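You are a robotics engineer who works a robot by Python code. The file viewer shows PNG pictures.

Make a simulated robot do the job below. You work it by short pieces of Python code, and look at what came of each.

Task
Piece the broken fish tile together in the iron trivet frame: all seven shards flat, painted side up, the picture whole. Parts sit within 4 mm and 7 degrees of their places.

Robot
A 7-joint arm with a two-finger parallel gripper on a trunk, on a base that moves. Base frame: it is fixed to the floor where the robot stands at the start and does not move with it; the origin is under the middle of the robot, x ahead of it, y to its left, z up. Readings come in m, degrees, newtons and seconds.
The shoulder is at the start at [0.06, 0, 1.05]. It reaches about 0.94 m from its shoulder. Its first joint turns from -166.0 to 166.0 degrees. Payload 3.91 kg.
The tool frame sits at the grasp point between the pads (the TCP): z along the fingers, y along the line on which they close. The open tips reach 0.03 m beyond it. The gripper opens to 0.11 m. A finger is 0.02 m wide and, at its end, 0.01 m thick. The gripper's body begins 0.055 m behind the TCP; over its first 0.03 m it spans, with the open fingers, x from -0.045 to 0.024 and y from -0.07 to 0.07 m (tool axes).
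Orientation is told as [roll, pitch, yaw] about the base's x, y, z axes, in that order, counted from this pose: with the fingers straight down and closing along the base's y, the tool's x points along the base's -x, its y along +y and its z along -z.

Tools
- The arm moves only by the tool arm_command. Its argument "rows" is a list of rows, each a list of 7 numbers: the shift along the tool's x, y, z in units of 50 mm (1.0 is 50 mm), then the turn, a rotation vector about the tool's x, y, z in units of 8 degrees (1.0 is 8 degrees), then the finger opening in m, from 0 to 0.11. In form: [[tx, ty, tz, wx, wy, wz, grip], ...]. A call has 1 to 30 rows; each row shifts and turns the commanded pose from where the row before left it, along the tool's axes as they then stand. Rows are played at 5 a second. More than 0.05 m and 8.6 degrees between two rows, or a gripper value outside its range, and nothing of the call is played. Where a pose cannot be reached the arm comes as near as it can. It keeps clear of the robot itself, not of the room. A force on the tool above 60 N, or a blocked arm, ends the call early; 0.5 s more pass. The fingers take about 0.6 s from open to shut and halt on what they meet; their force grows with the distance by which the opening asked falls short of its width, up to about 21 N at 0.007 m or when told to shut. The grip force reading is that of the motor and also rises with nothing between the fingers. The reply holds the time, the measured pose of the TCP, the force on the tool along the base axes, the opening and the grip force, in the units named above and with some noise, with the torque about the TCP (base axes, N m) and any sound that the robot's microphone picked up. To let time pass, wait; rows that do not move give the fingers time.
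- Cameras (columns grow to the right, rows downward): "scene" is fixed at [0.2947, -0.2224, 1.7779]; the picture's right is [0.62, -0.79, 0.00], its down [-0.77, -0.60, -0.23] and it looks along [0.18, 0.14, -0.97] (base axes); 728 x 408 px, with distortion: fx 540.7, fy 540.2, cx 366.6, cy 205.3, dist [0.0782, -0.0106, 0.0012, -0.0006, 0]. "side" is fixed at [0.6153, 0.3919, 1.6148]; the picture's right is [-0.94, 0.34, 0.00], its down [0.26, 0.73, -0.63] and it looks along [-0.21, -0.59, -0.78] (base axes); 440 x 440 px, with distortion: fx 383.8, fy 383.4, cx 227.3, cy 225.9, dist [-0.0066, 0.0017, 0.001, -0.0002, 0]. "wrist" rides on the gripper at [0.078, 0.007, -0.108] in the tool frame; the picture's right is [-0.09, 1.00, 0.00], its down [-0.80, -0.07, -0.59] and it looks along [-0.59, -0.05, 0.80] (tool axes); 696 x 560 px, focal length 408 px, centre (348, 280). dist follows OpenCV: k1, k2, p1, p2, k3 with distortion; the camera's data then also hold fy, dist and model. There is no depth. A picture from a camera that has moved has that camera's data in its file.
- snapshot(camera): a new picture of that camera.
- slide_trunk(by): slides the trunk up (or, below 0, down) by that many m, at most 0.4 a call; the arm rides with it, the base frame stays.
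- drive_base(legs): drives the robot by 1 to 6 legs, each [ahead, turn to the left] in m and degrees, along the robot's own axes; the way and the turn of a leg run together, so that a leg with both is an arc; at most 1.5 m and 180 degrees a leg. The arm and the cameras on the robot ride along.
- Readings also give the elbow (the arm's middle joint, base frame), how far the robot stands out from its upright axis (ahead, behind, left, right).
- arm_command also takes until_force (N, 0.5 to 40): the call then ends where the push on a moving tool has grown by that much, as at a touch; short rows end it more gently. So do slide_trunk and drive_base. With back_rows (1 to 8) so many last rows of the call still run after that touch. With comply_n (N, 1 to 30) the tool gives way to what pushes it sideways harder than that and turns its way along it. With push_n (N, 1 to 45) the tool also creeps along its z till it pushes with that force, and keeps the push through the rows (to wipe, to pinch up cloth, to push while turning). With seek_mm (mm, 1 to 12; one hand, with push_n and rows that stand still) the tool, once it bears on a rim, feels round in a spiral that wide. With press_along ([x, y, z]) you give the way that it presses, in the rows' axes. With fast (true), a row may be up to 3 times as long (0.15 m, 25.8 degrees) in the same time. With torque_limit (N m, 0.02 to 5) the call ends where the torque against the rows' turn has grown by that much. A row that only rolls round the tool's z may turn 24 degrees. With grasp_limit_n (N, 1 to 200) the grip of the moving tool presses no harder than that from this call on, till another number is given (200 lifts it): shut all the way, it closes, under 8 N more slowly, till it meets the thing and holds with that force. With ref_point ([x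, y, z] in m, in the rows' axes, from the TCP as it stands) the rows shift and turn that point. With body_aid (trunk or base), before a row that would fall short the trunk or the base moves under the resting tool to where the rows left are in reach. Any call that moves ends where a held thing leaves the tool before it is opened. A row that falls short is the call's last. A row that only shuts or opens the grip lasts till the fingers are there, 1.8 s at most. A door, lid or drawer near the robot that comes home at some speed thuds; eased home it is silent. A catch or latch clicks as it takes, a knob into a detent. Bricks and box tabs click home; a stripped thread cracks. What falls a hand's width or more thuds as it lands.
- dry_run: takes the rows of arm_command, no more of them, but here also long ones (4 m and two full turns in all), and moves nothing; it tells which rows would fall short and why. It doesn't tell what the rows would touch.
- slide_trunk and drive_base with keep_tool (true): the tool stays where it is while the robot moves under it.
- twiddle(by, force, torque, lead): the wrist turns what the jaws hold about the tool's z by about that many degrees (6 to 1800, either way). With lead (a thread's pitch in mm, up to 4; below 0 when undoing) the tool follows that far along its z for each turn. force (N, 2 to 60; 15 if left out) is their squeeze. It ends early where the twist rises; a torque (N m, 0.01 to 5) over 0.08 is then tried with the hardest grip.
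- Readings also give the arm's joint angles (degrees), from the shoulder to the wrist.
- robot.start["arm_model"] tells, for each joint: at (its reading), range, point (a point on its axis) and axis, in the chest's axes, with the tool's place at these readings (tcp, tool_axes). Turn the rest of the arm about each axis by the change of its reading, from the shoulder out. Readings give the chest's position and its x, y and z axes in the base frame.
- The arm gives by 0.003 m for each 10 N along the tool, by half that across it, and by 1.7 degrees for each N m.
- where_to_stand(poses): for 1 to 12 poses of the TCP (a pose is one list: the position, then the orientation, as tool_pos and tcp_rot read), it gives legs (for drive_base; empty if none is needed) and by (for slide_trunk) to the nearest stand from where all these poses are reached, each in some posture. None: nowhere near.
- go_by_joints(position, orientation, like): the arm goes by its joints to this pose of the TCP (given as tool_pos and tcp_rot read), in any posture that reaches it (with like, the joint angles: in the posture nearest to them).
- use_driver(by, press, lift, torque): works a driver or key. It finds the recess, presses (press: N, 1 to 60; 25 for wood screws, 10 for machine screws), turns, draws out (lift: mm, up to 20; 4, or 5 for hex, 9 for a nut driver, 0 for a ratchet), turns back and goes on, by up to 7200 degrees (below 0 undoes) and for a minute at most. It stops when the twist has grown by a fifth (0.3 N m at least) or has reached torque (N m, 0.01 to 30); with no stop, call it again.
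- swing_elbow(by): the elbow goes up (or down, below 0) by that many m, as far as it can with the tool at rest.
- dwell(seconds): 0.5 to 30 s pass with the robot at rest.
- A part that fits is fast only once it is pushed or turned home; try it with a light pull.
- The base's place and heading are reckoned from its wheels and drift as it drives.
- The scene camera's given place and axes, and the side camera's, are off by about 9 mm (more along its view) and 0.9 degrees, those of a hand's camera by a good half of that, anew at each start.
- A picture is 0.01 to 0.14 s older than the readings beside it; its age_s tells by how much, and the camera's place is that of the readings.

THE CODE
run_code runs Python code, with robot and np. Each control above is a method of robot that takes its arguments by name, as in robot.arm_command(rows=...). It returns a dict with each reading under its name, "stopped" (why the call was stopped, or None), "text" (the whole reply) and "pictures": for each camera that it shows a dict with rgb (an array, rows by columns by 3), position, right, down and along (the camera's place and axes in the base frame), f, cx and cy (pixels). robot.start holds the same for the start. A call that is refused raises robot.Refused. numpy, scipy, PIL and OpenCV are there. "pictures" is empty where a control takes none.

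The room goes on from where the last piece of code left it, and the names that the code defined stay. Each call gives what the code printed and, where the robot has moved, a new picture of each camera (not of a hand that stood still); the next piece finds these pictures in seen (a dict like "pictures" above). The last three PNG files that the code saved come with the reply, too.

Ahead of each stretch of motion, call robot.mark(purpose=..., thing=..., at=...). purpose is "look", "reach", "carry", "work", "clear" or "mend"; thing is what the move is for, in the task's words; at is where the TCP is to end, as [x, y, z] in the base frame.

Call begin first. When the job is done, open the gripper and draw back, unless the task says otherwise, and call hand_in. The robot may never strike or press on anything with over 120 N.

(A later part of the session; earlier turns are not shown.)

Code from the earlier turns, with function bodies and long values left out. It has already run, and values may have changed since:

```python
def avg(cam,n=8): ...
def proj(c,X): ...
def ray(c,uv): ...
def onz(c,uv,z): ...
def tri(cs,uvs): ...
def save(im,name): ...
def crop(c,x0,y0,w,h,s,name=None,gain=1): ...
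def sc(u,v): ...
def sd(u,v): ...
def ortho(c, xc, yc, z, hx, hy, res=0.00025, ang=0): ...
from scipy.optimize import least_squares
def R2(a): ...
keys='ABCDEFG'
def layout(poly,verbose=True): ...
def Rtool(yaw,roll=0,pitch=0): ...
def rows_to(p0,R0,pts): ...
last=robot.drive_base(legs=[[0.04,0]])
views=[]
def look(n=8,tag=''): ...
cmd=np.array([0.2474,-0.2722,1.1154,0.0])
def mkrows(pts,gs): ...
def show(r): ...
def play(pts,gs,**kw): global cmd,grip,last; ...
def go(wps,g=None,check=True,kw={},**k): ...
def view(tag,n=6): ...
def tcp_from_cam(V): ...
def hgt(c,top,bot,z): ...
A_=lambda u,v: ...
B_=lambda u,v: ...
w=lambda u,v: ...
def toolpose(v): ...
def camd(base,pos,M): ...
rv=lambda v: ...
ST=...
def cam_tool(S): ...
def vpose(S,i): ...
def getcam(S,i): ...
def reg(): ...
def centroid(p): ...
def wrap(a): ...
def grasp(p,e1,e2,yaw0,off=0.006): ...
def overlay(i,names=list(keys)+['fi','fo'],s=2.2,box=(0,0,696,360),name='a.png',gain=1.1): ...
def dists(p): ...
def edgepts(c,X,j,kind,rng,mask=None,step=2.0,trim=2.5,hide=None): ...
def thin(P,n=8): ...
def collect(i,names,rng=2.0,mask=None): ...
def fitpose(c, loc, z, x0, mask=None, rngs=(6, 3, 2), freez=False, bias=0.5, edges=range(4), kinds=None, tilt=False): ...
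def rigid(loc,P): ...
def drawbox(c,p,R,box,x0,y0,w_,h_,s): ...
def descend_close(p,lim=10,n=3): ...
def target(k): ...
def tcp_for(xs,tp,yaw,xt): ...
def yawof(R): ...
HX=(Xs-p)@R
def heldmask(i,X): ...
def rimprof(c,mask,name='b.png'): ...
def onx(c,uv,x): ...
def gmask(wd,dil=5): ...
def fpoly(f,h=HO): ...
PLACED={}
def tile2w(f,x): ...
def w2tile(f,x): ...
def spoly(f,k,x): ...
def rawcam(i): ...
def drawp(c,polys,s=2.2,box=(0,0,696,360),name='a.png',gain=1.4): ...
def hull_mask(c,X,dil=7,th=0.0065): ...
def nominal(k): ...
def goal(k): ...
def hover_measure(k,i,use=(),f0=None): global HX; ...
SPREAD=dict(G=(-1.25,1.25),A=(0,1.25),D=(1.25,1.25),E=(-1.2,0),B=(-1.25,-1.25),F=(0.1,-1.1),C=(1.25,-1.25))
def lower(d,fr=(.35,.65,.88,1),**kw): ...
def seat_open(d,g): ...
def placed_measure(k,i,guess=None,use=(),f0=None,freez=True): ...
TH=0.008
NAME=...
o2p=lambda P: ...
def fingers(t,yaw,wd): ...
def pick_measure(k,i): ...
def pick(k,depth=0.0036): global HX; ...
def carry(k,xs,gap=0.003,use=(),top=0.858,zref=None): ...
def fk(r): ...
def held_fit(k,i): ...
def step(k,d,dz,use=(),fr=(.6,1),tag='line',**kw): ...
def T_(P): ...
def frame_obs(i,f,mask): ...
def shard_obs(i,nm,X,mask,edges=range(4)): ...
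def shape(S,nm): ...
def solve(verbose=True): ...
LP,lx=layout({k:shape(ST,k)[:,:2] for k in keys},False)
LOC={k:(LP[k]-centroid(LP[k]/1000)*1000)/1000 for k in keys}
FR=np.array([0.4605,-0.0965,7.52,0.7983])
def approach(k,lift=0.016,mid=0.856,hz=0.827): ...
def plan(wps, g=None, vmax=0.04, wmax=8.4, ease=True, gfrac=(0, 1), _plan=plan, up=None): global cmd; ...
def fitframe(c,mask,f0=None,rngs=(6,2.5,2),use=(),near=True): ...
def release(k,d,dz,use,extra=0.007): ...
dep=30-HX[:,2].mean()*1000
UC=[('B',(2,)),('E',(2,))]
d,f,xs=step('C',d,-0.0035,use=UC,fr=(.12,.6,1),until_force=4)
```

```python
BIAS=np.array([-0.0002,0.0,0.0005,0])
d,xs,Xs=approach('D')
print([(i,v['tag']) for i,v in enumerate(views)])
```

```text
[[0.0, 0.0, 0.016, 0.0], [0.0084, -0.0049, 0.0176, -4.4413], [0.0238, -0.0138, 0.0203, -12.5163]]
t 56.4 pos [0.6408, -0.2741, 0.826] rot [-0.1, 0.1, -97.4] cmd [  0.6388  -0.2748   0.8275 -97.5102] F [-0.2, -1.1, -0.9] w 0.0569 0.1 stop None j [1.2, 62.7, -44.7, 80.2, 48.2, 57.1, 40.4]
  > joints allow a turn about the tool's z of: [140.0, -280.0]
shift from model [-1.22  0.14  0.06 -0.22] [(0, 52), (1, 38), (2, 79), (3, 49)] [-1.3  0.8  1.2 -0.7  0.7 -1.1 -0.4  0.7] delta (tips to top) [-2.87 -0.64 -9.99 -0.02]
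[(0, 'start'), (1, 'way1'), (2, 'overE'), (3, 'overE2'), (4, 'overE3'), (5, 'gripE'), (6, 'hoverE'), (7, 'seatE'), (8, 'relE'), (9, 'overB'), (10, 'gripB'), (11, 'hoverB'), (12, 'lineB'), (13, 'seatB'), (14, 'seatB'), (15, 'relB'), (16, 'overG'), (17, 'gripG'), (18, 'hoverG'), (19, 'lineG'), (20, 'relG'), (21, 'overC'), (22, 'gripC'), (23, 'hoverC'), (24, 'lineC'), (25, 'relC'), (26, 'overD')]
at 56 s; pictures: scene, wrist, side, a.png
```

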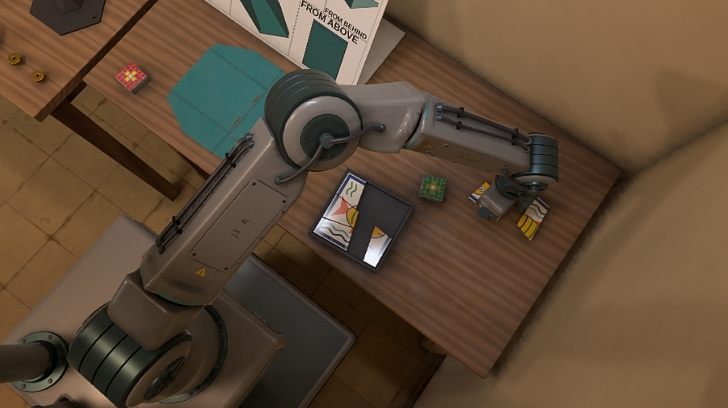

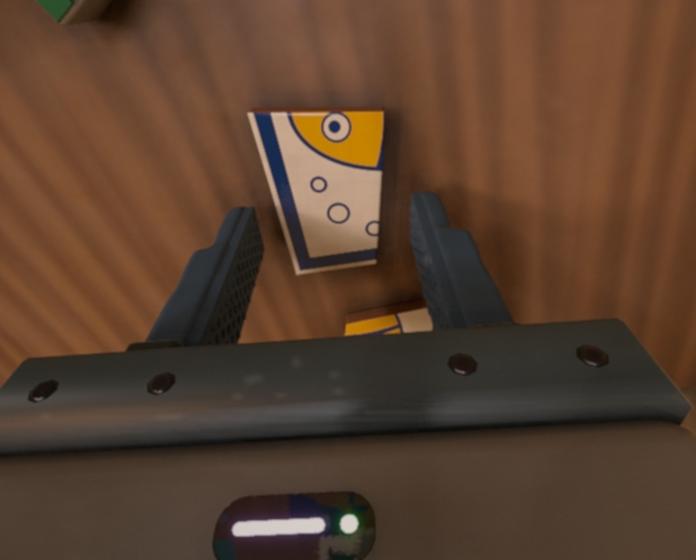

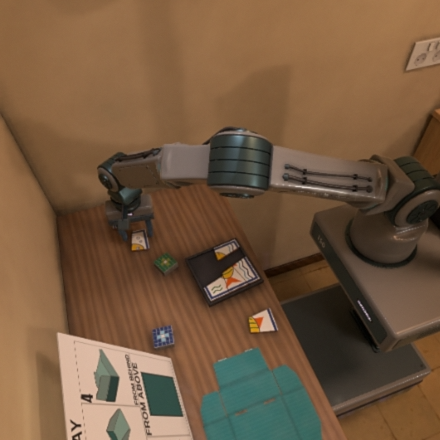

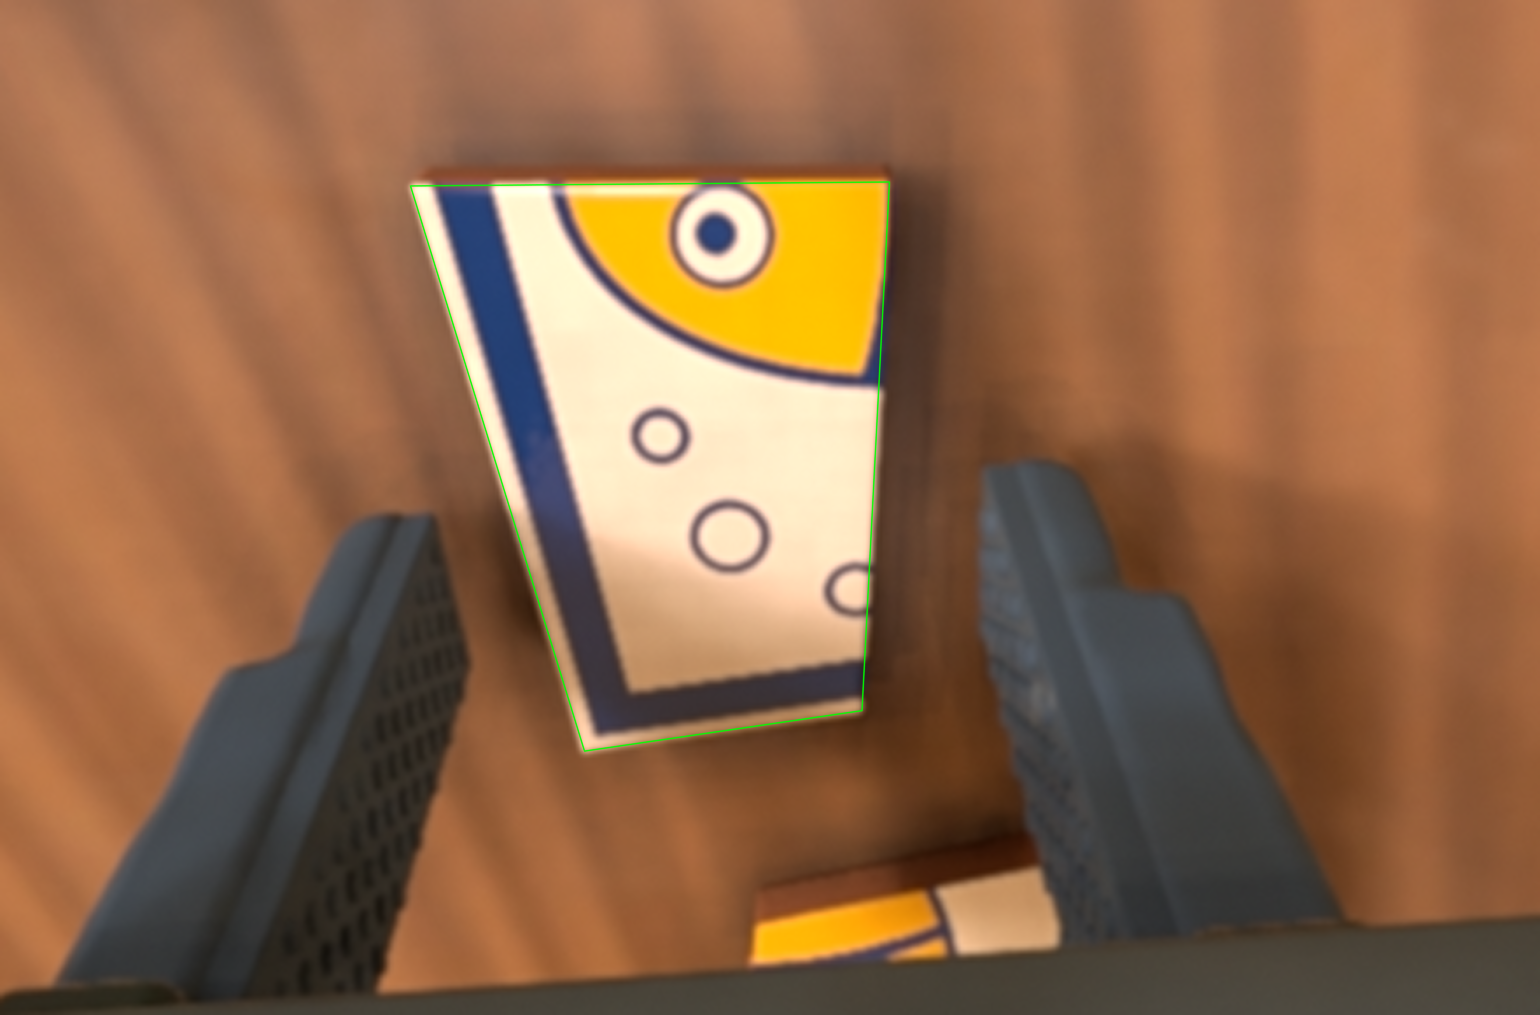

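```python
def isect(a,b,c,d):
    t=np.linalg.solve(np.c_[b-a,c-d],c-a)[0];return a+t*(b-a)
def dissect(q,H=65.,kerf=0.):
    v=lambda x,y:np.array([x,y],float)
    L,Rr=v(-H,q[0]),v(H,q[1]);on=lambda u:L+(Rr-L)*(u+H)/(2*H)
    g0,g3,a1,a0=on(q[2]),v(q[3],H),on(q[4]),v(q[5],H);f2,f1,f3,f0=on(q[6]),v(q[7],-H),on(q[8]),v(q[9],-H)
    e0=v(-H,q[10]);e3=f1+(f2-f1)*(q[11]+H)/(f2[1]+H)
    P=dict(A=[a0,a1,g0,g3],B=[v(-H,-H),e0,e3,f1],C=[v(H,-H),f0,f3,Rr],D=[a1,a0,v(H,H),Rr],E=[e0,L,f2,e3],F=[f0,f1,f2,f3],G=[g0,L,v(-H,H),g3])
    out={}
    for k,p in P.items():
        p=np.array(p)
        if kerf:
            ls=[]
            for j in range(4):
                a,b=p[j],p[(j+1)%4];e=(b-a)/np.hypot(*(b-a));n=np.array([e[1],-e[0]])*kerf/2;ls.append((a+n,b+n))
            p=np.array([isect(*ls[j-1],*ls[j]) for j in range(4)])
        out[k]=p
    return out
OBS=[]
def addobs(i,k,edges=range(4)):
    c=rawcam(i);m=gmask(views[i]['w']);X=shape(ST,'H' if k=='E' else k)
    x,X,_,_=fitpose(c,LOC[k],X[0,2],rigid(LOC[k],X),m,rngs=(9,4,2,2),freez=True,edges=edges)
    OBS.append((c,k,rigid(LP[k]/1000,X),x[3],[(o[2],o[3]) for o in shard_obs(i,k,X,m,edges)]))
for i,k in[(4,'E'),(9,'B'),(16,'G'),(21,'C'),(26,'D'),(2,'F'),(12,'A'),(20,'A')]:addobs(i,k)
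def fitdis():
    q0=[LP['E'][1,1],LP['C'][3,1],LP['A'][2,0],LP['A'][3,0],LP['A'][1,0],LP['A'][0,0],LP['F'][2,0],LP['F'][1,0],LP['F'][3,0],LP['F'][0,0],LP['E'][0,1],LP['E'][3,1]]
    x0=np.r_[q0,0.01,0.5,np.concatenate([[o[2][0]*1e3,o[2][1]*1e3,o[2][2],o[3]*1e3] for o in OBS])]
    def f(x):
        P=dissect(x[:12],kerf=x[12]);r=[]
        for n,(c,k,_,z,obs) in enumerate(OBS):
            y=x[14+4*n:18+4*n];q=proj(c,np.c_[P[k]@R2(y[2]).T+y[:2],np.full(4,y[3])]/1000)
            for j,uv in obs:
                a=q[j];e=q[(j+1)%4]-a;e=e/np.hypot(*e);r+=list(((uv-a)@[e[1],-e[0]]-x[13])/0.2)
            r.append((y[3]-785.8)/0.6)
        return np.array(r+[x[12]/0.5,(x[13]-.5)/.1])
    s=least_squares(f,x0,loss='soft_l1',f_scale=2);print(np.round(s.x[:14],2),np.round(s.x[17::4],1),s.cost,len(s.fun));print(np.round(s.fun,1))
    return dissect(s.x[:12],kerf=s.x[12])
LPn=fitdis()
for k in keys:print(k,np.round(LPn[k]-LP[k],2).tolist())
```

```text
[ 17.35  -3.71 -16.89 -27.3   18.67  29.75 -11.13   6.73  26.88  39.54 -33.58 -22.16   0.26   0.48] [785.6 786.  785.4 786.1 787.4 787.1 786.6 785.4] 29.42416230471108 72
[-0.9  0.2  0.2  0.6 -0.1 -0.5  0.2  0.4 -0.3 -0.  -0.3  0.4  0.2  0.5 -0.7 -0.1  0.6  0.3  0.2  0.4 -1.7  0.3 -0.3  1.   0.2 -1.4 -0.6 -0.2  1.   0.1 -1.4  0.2  0.7 -2.   0.2  0.5 -2.5  1.2  1.6
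 -0.   0.3 -0.9  1.  -0.2  2.6  0.2  0.9 -1.  -0.3 -0.1  1.  -1.3 -0.1  2.2  1.1 -2.8  0.2  1.  -0.4 -0.2 -0.7  1.7  1.3  0.7 -1.2 -0.7  1.  -1.3  0.6 -0.7  0.5 -0.2]
A [[-0.08, -0.46], [1.03, -0.35], [0.03, 0.09], [0.26, 0.17]]
B [[0.06, -0.06], [-0.02, -0.21], [-0.28, -0.1], [0.04, -0.0]]
C [[0.23, 0.24], [0.19, 0.41], [0.01, -0.33], [0.28, -0.36]]
D [[0.6, -0.1], [0.36, -0.64], [-0.04, -0.38], [0.37, 0.5]]
E [[-0.23, -0.18], [-0.19, -0.17], [-0.21, 0.06], [0.02, -0.05]]
F [[0.1, 0.2], [0.1, 0.31], [0.01, -0.52], [0.05, -0.44]]
G [[0.26, 0.03], [-0.26, 0.05], [-0.15, 0.2], [0.09, 0.04]]
at 56 s; pictures: none, as the robot has not moved
```

```python
LP_old=dict(LP)
def setLP(new):
    global LP,LOC
    old={k:LOC[k]@R2(x[2]).T+x[:2] for k,x in PLACED.items()}
    LP=new;LOC={k:(LP[k]-centroid(LP[k]/1000)*1000)/1000 for k in keys}
    for k in old:PLACED[k]=rigid(LOC[k],old[k])
setLP({k:0.4*LP_old[k]+0.6*LPn[k] for k in keys})
for k,x in PLACED.items():print(k,np.round((x-nominal(k))*[1e3,1e3,1],2))
SPREAD['D']=(1.35,0.7)
def carry(k,xs,gap=0.003,use=(),top=0.858,zref=None):
    p,R=views[-1]['pose'];t,yw=tcp_for(xs,p,yawof(R),tile2w(FR,goal(k)));a=cmd.copy()
    yw=a[3]+(yw-yawof(R))
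    if k in TURN and (yw-a[3])*TURN[k]<0:yw+=360*TURN[k]
    zs=FR[3]+0.004+HX[:,2].mean();e=np.array([*t,zs+(TH if zref is None else zref)+gap,yw])+BIAS
    w1=a+(e-a)*.02;w1[2]=a[2]+0.026;w2=a+(e-a)*.3;w2[2]=top;w3=a+(e-a)*.85;w3[2]=top-0.006
    pts,gs=plan([w1,w2,w3,e]);pts=np.vstack([pts[:-1],pts[-1]+(pts[-2]-pts[-1])*.22,pts[-1]]);gs=np.r_[gs,gs[-1]]
    t_=robot.dry_run(rows=mkrows(pts,gs))['text'];assert 'every row' in t_,t_
    robot.mark(purpose='carry',thing=NAME[k],at=[t[0],t[1],zs])
    play(pts,gs);V=view('hover'+k);reg()
    return hover_measure(k,len(views)-1,use=use,f0=FR)
TURN={}
xs=pick('D',0.0019)
dep=30-HX[:,2].mean()*1000
assert 0.9<dep<3.4 and abs(last['gripper_width']-0.041)<0.003
UD=[('G',(3,0)),('E',(2,)),('C',(1,3))]
d,f,xs=carry('D',xs,gap=0.002,use=UD)
```

```text
E [-1.1  -0.05 -0.02]
B [-0.88 -1.33 -0.19]
G [-1.55  1.21 -0.09]
C [ 1.49 -1.69  0.26]
shift from model [-1.08  0.55  0.02  0.67] [(0, 52), (1, 38), (2, 78), (3, 49)] [-2.4  1.1  1.5 -0.3  0.4 -1.4  0.6  0. ] delta (tips to top) [-2.76 -0.23 -9.09 -0.11]
t 58.6 pos [0.6397, -0.2744, 0.816] rot [-0.1, 0.1, -97.6] cmd [  0.636   -0.275    0.8165 -97.6227] F [0.2, 0.9, 0.1] w 0.0408 9.5 stop None j [1.4, 63.2, -44.1, 81.0, 48.7, 55.9, 40.0]
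  > joints allow a turn about the tool's z of: [140.0, -280.0]
depth 0.23 tilt [ 0.86 -0.79] [(0, 37), (1, 40), (2, 52), (3, 50)] [ 0.5 -3.8  2.5  0.8 -0.7 -2.2  1.6 -0.1]
Traceback (most recent call last):
  File "code56", line 25, in <module>
    assert 0.9<dep<3.4 and abs(last['gripper_width']-0.041)<0.003
           ^^^^^^^^^^^^^^^^^^^^^^^^^^^^^^^^^^^^^^^^^^^^^^^^^^^^^^
AssertionError
at 59 s; pictures: scene, wrist, side, a.png
```

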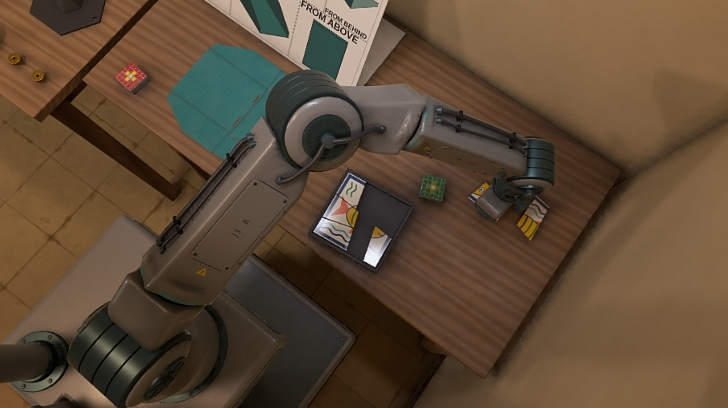

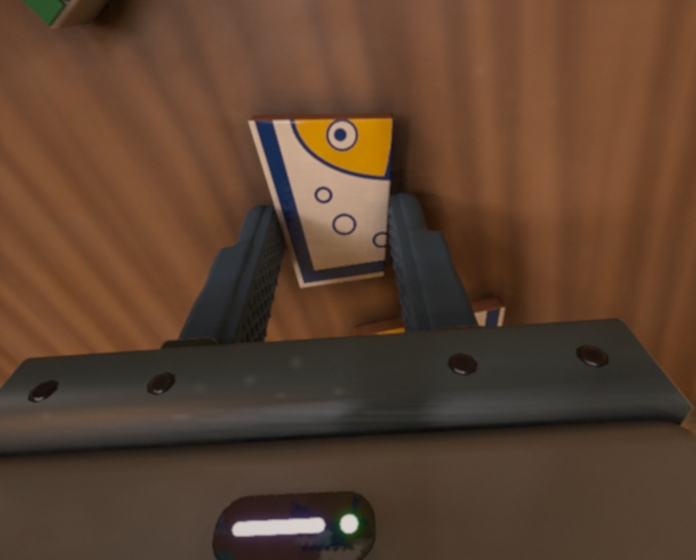

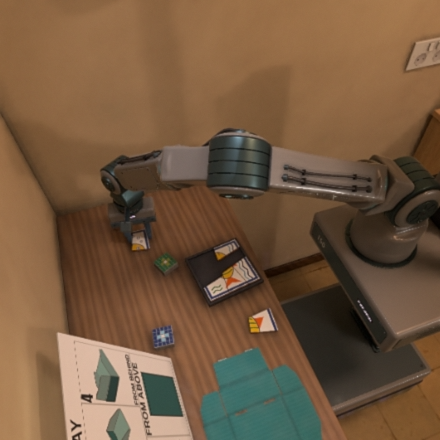

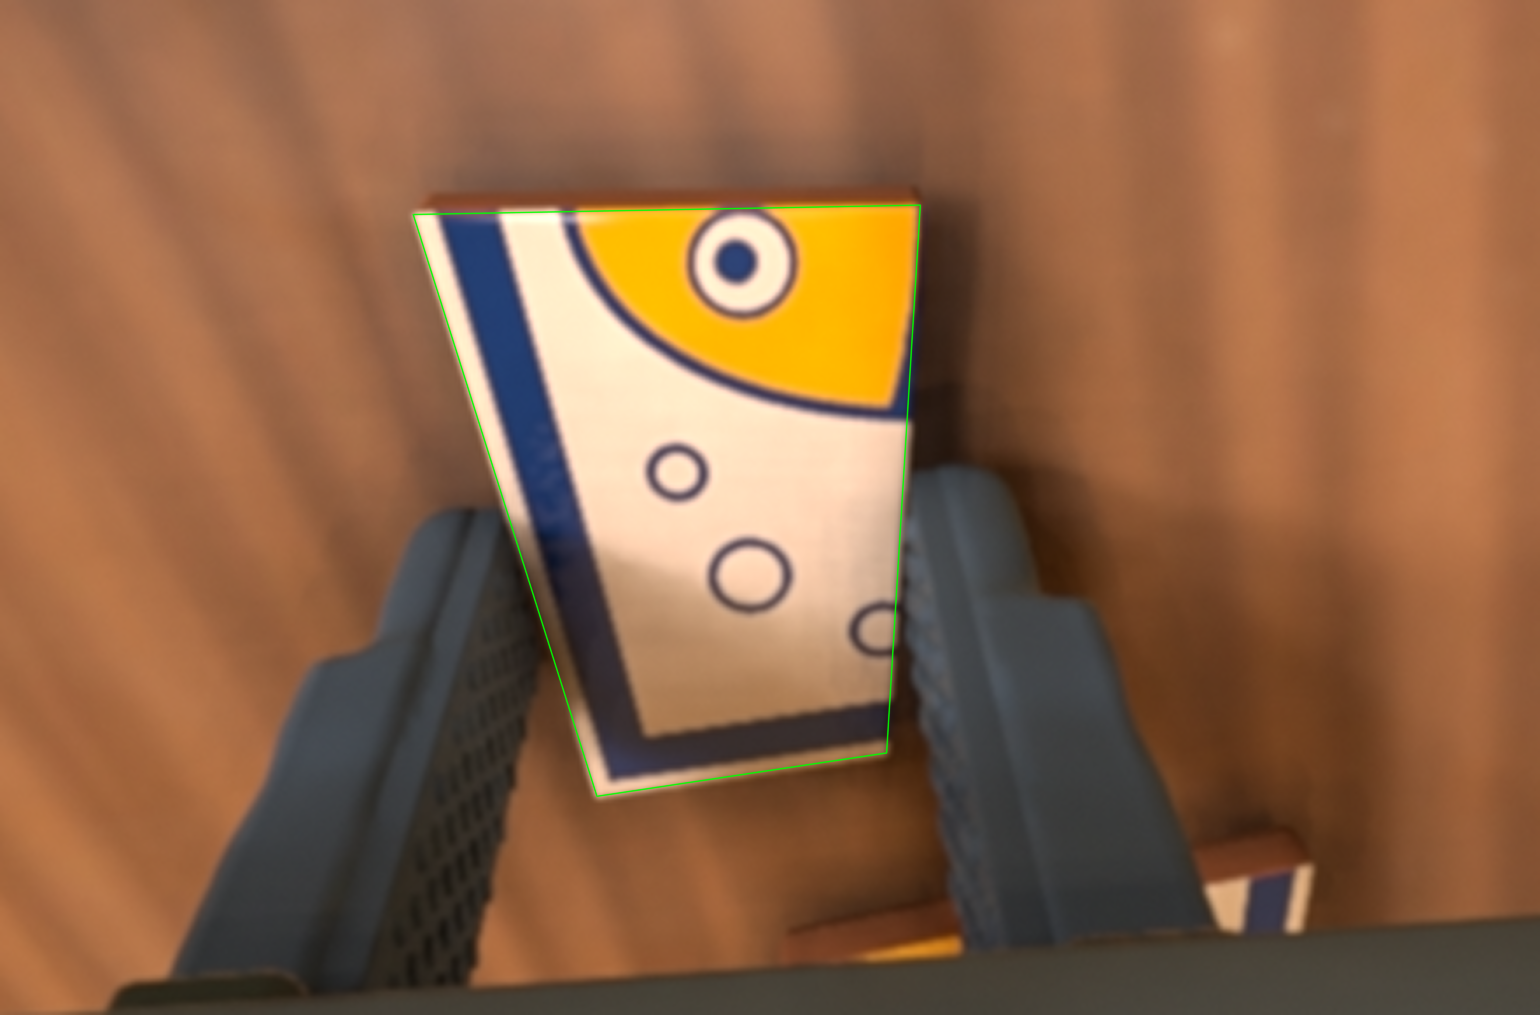

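```python
def ingrip(k,xs):
    global HX
    V=view('grip'+k);reg();i=len(views)-1;c=rawcam(i);p,R=V['pose']
    xs,Xs,ob,res=fitpose(c,LOC[k],xs[3],xs[:3],gmask(V['w']),rngs=(7,3,2,2),freez=True)
    xt,_,_,_=fitpose(c,LOC[k],xs[3],xs[:3],gmask(V['w']),rngs=(2,2),freez=True,tilt=True)
    HX=(Xs-p)@R;print('depth',round(30-HX[:,2].mean()*1000,2),'tilt',np.round(xt[4:],2),ob,res)
    drawp(c,[Xs],s=3.5,box=(130,60,440,290));return xs
robot.mark(purpose='mend',thing='shard with the eye',at=[0.639,-0.2745,0.814])
p=cmd+[-0.0003,0,-0.0021,0]
play([cmd.copy(),p,p],[0.046,0.046,0.0],grasp_limit_n=10)
xs=ingrip('D',xs)
```

```text
t 60.0 pos [0.6373, -0.2747, 0.8138] rot [-0.1, 0.1, -97.6] cmd [  0.6357  -0.275    0.8144 -97.6227] F [0.4, 0.2, 0.0] w 0.0407 9.6 stop None j [1.5, 63.3, -43.9, 81.0, 48.8, 55.7, 39.9]
  > joints allow a turn about the tool's z of: [140.0, -280.0]
depth 2.69 tilt [ 0.81 -0.9 ] [(0, 37), (1, 40), (2, 49), (3, 51)] [-4.4  0.2  2.8  1.3 -1.1 -2.6  1.7  0.1]
at 60 s; pictures: scene, wrist, side, a.png
```

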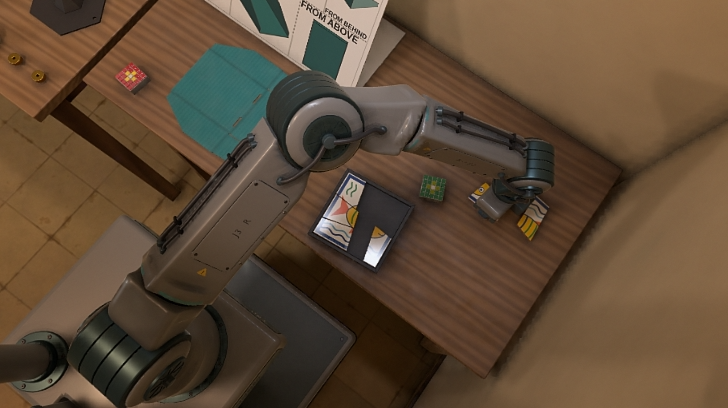

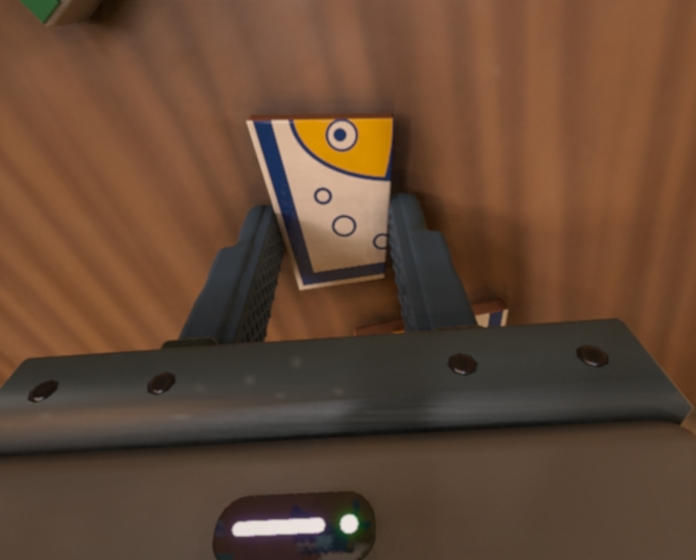

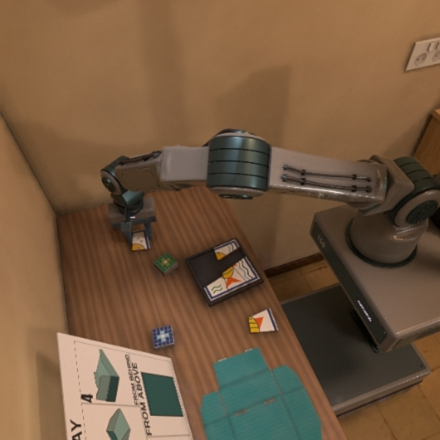

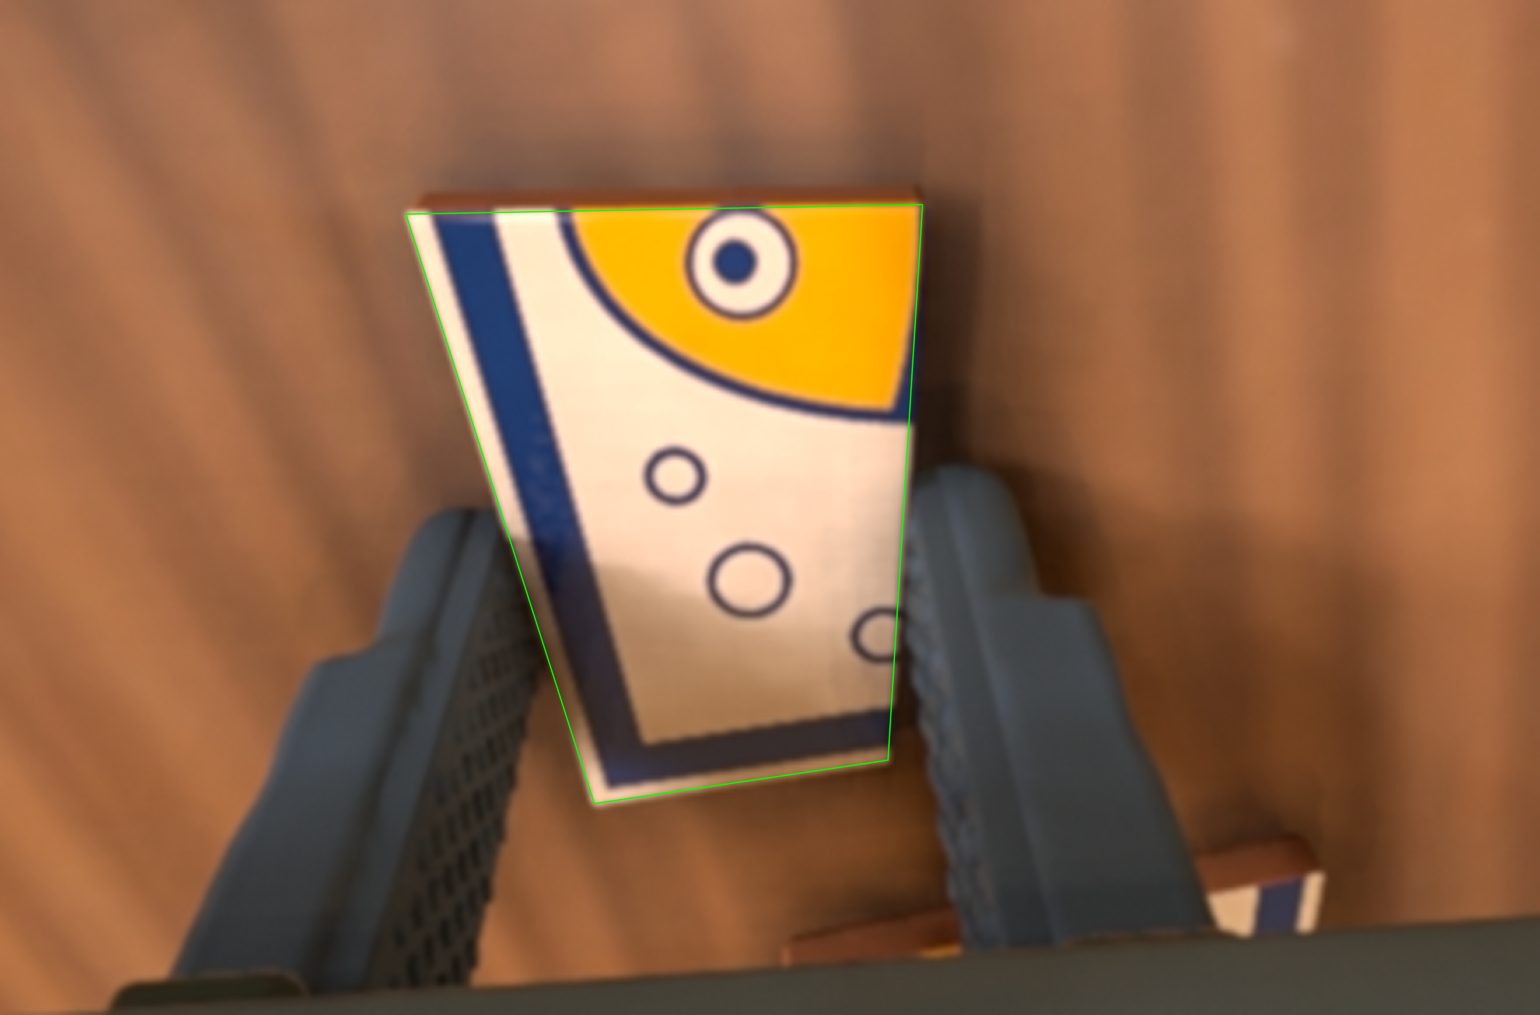

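```python
UD=[('G',(3,0)),('E',(2,)),('C',(1,3))]
BIAS=np.array([-0.0003,0.0,0.0005,0])
d,f,xs=carry('D',xs,gap=0.002,use=UD)
```

```text
t 63.3 pos [0.5071, -0.1378, 0.8404] rot [0.0, 0.0, 2.0] cmd [ 0.5056 -0.1369  0.8401  2.0943] F [0.9, -0.2, -0.2] w 0.0407 9.7 stop None j [-0.6, 36.2, -23.3, 120.5, 29.1, 28.6, -46.8]
  > joints allow a turn about the tool's z of: [250.0, -210.0]
held [  0.4988  -0.1385 -82.3188   0.8129] [(0, 17), (1, 40), (2, 57), (3, 47)] [ 3.6 -4.7  0.3  1.   0.6 -1.7  2.2 -1.6] tilt [0.38 0.43] slip mm [ 0.01  0.04 -0.04] depth 2.73
frame [ 0.4613 -0.0973  7.5989  0.798 ] sd [0.08 0.03 0.06 0.07] [(None, 0, 177), (None, 1, 224), (None, 3, 235), ('G', 3, 58), ('G', 0, 57), ('E', 2, 50), ('C', 1, 42), ('C', 3, 52)] px [-0.  -0.  -0.1  0.   0.1 -0.2 -0.1 -0.8  0.2 -0.2  0.7 -0.7 -0.5 -0.7  0.1  0.1]
now vs nominal [1.13 0.74 0.08] delta to seat (mm,deg) [ -0.01  -0.23 -10.85  -0.08] tips above rim 12.13
at 63 s; pictures: scene, wrist, side, a.png
```

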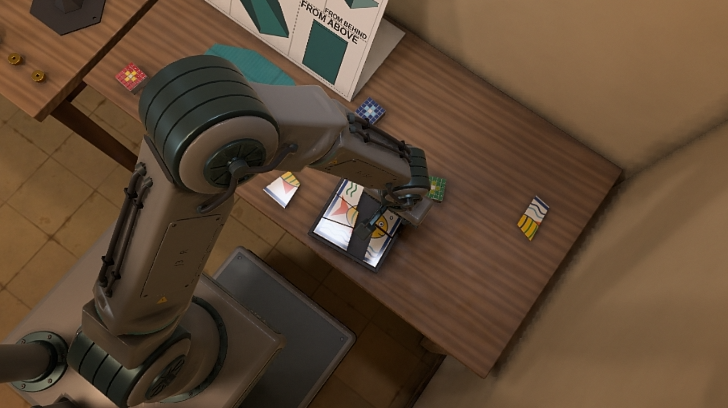

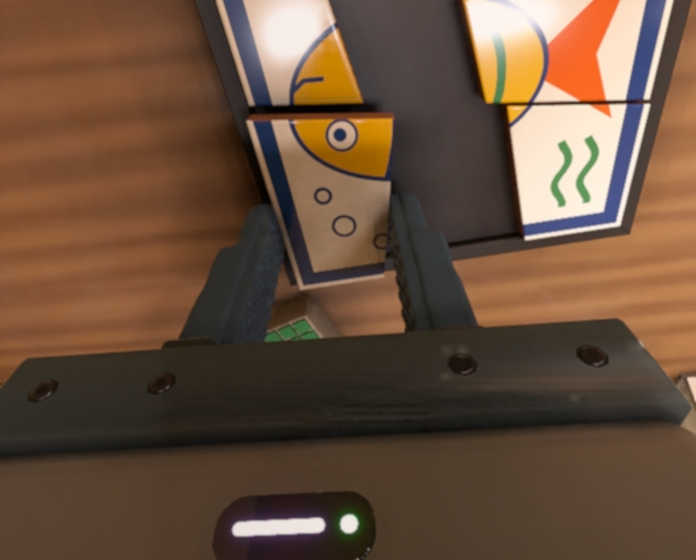

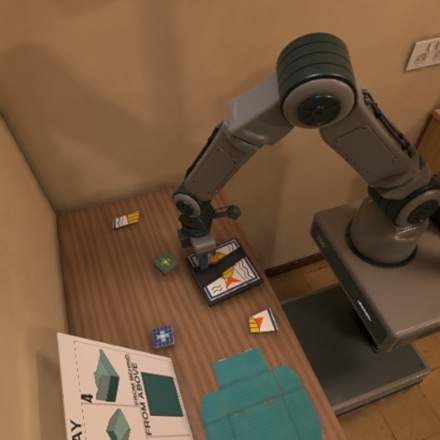

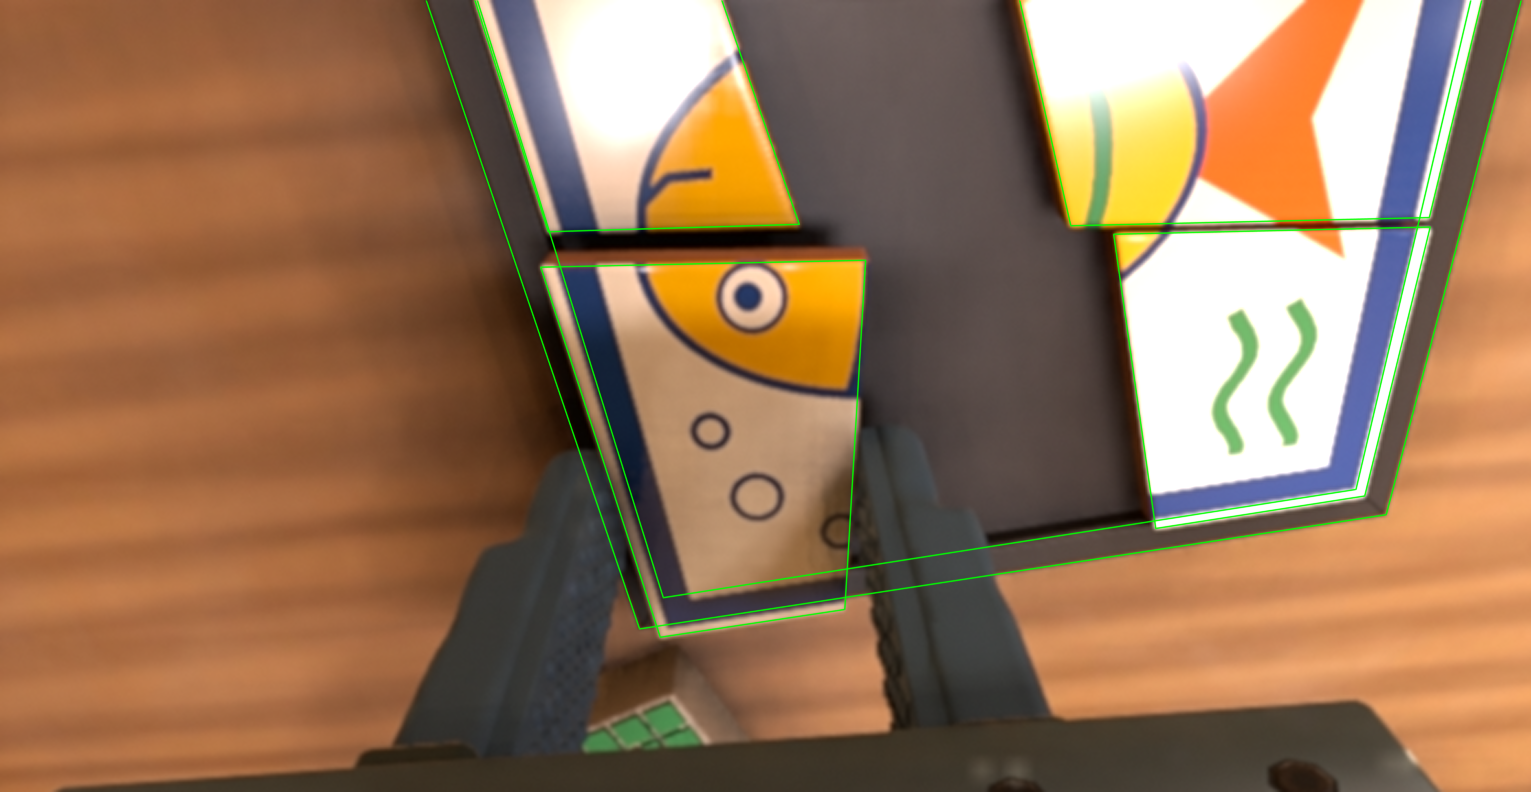

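```python
d,f,xs=step('D',d*[1,0,1,1],-0.0061,use=UD,fr=(.4,.8,1))
```

```text
t 64.3 pos [0.5063, -0.1355, 0.8331] rot [0.0, 0.0, 2.0] cmd [ 0.5056 -0.1369  0.834   2.0121] F [0.8, 0.3, -1.2] w 0.0407 9.6 stop None j [-0.1, 37.1, -22.6, 120.3, 29.7, 28.0, -47.0]
  > joints allow a turn about the tool's z of: [250.0, -210.0]
held [  0.499   -0.137  -82.5227   0.8061] [(0, 25), (1, 40), (2, 61), (3, 51)] [-3.5  0.6  0.4  1.5 -0.2 -1.5  1.7 -0.9] tilt [0.63 0.38] slip mm [ 0.05 -0.01 -0.05] depth 2.74
frame [ 0.4606 -0.0964  7.6498  0.7977] sd [0.08 0.03 0.06 0.06] [(None, 0, 186), (None, 1, 204), (None, 3, 195), ('G', 3, 60), ('G', 0, 54), ('E', 2, 50), ('C', 1, 48), ('C', 3, 54)] px [-0.1  0.  -0.  -0.   0.1 -0.1 -0.3 -1.   0.1 -0.3  0.6 -1.1 -0.4 -0.7  0.   0. ]
now vs nominal [ 0.7   1.7  -0.17] delta to seat (mm,deg) [-0.91 -0.75 -4.42  0.17] tips above rim 5.67
at 64 s; pictures: scene, wrist, side, a.png
```

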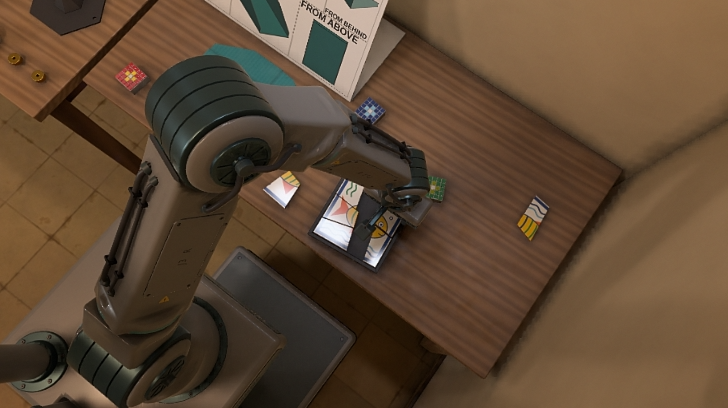

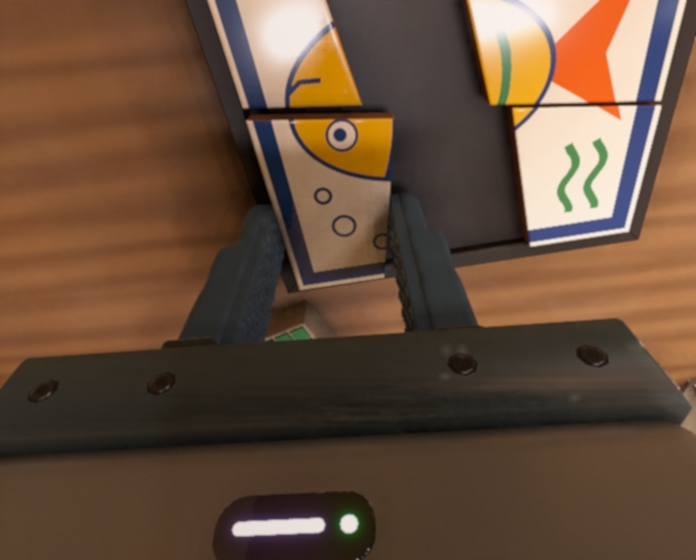

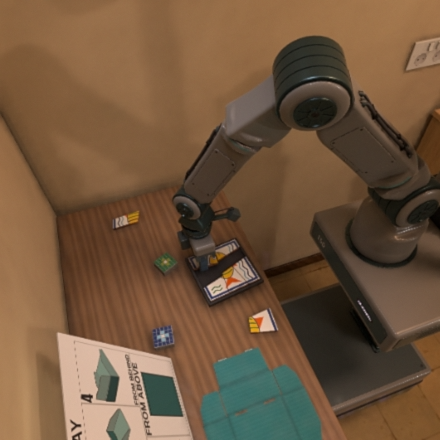

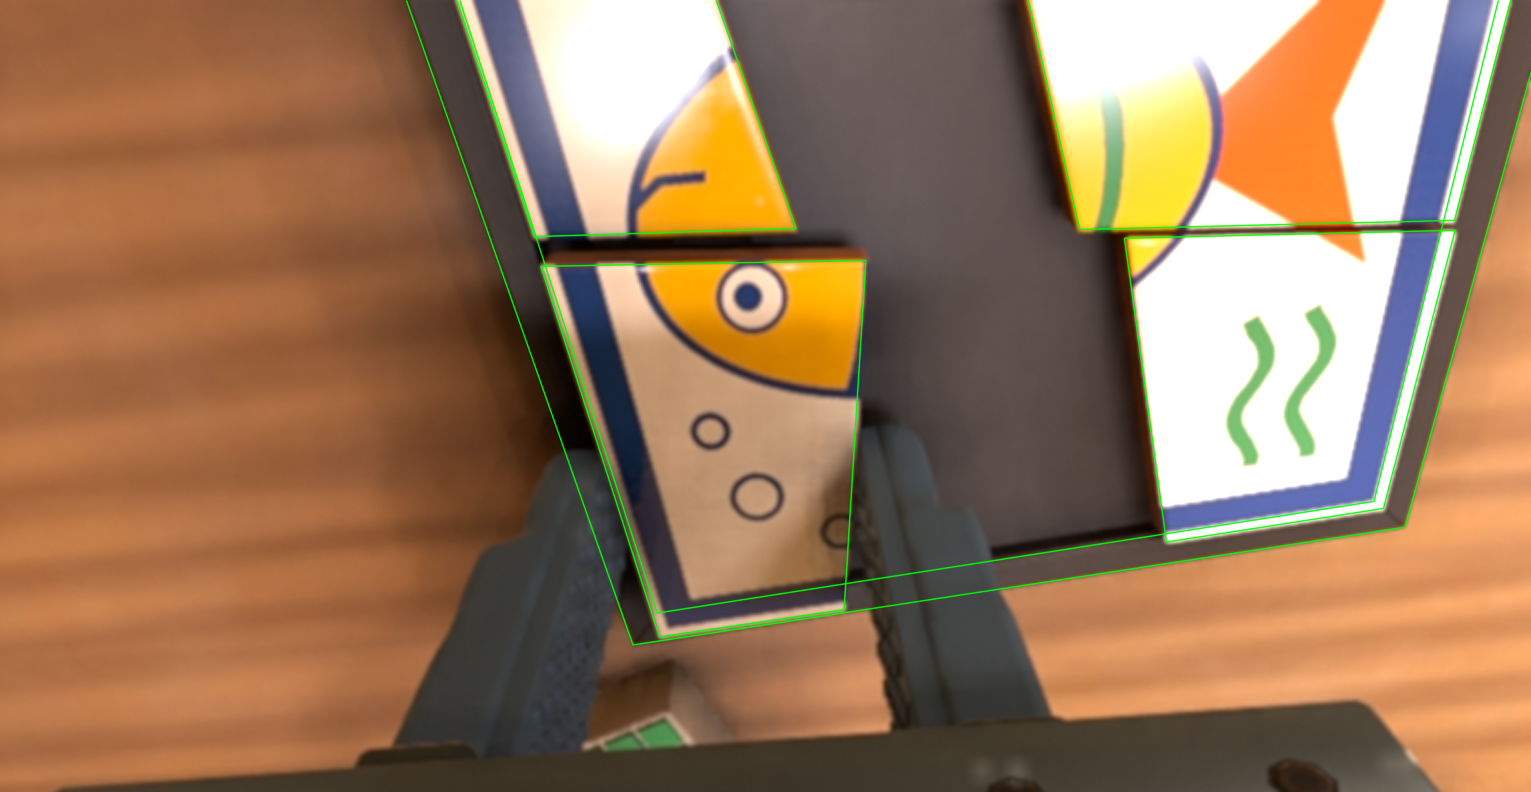

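```python
d,f,xs=step('D',d,-0.0019,use=UD,fr=(.5,1),tag='seat')
def letgo(k,use,extra=0.007):
    w=views[-1]['w'];play([cmd.copy()],[round(w+extra,4)])
    V=view('rel'+k);reg();x,ff=placed_measure(k,len(views)-1,use=use,f0=f);PLACED[k]=x
    crop(V,200,90,280,250,5,'b.png',1.3);return ff
if abs(d[1])<0.0005 and abs(d[0])<0.0008 and d[2]>-0.0034: f=letgo('D',UD)
```

```text
t 65.1 pos [0.5056, -0.139, 0.8325] rot [0.0, 0.0, 2.0] cmd [ 0.5047 -0.1377  0.8321  2.1845] F [0.2, 0.2, -0.6] w 0.0407 10.3 stop None j [0.2, 37.2, -22.4, 120.5, 29.8, 27.6, -47.3]
  > joints allow a turn about the tool's z of: [250.0, -210.0]
held [  0.4976  -0.1389 -82.5117   0.8053] [(0, 20), (1, 41), (2, 62), (3, 50)] [-5.7  2.1  1.9  1.5 -0.2 -2.8  2.8 -1.3] tilt [0.8  0.83] slip mm [ 0.11  0.05 -0.3 ] depth 2.99
frame [ 0.4606 -0.0977  7.5566  0.7984] sd [0.08 0.03 0.05 0.07] [(None, 0, 261), (None, 1, 213), (None, 3, 182), ('G', 3, 59), ('G', 0, 57), ('E', 2, 51), ('C', 1, 51), ('C', 3, 57)] px [ 0.  -0.2 -0.1  0.   0.2 -0.1 -0.1 -0.8 -0.  -0.4  0.9 -0.3 -0.6 -0.8  0.1  0.1]
now vs nominal [ 1.04  0.24 -0.07] delta to seat (mm,deg) [ 0.5  -0.23 -2.88  0.07] tips above rim 3.88
t 65.7 pos [0.5057, -0.1389, 0.8324] rot [0.0, -0.1, 2.2] cmd [ 0.5047 -0.1377  0.8321  2.1845] F [-0.9, 0.5, -0.2] w 0.0477 0.0 stop None j [0.3, 37.2, -22.3, 120.5, 29.7, 27.6, -47.4]
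  > mean force: [0.0, -0.05, -0.51]
  > joints allow a turn about the tool's z of: [250.0, -210.0]
frame [ 0.4606 -0.0979  7.5915  0.7988] sd [0.07 0.03 0.05 0.06] [(None, 0, 257), (None, 1, 192), (None, 3, 180), ('G', 3, 59), ('G', 0, 51), ('E', 2, 54), ('C', 1, 47), ('C', 3, 56)] px [ 0.  -0.  -0.  -0.   0.  -0.1 -0.2 -0.8  0.3 -0.2  0.7 -0.7 -0.5 -0.7  0.1  0. ]
D vs nominal [ 1.14  0.42 -0.02] [(0, 39), (1, 40), (2, 85), (3, 53)] [ 5.3 -2.4  4.2  4.   2.4  0.8  4.5  0.9] | free fit [1.11 0.16 0.07] dz 0.61 tilt [0.32 0.75]
at 66 s; pictures: scene, wrist, side, a.png, b.png
```

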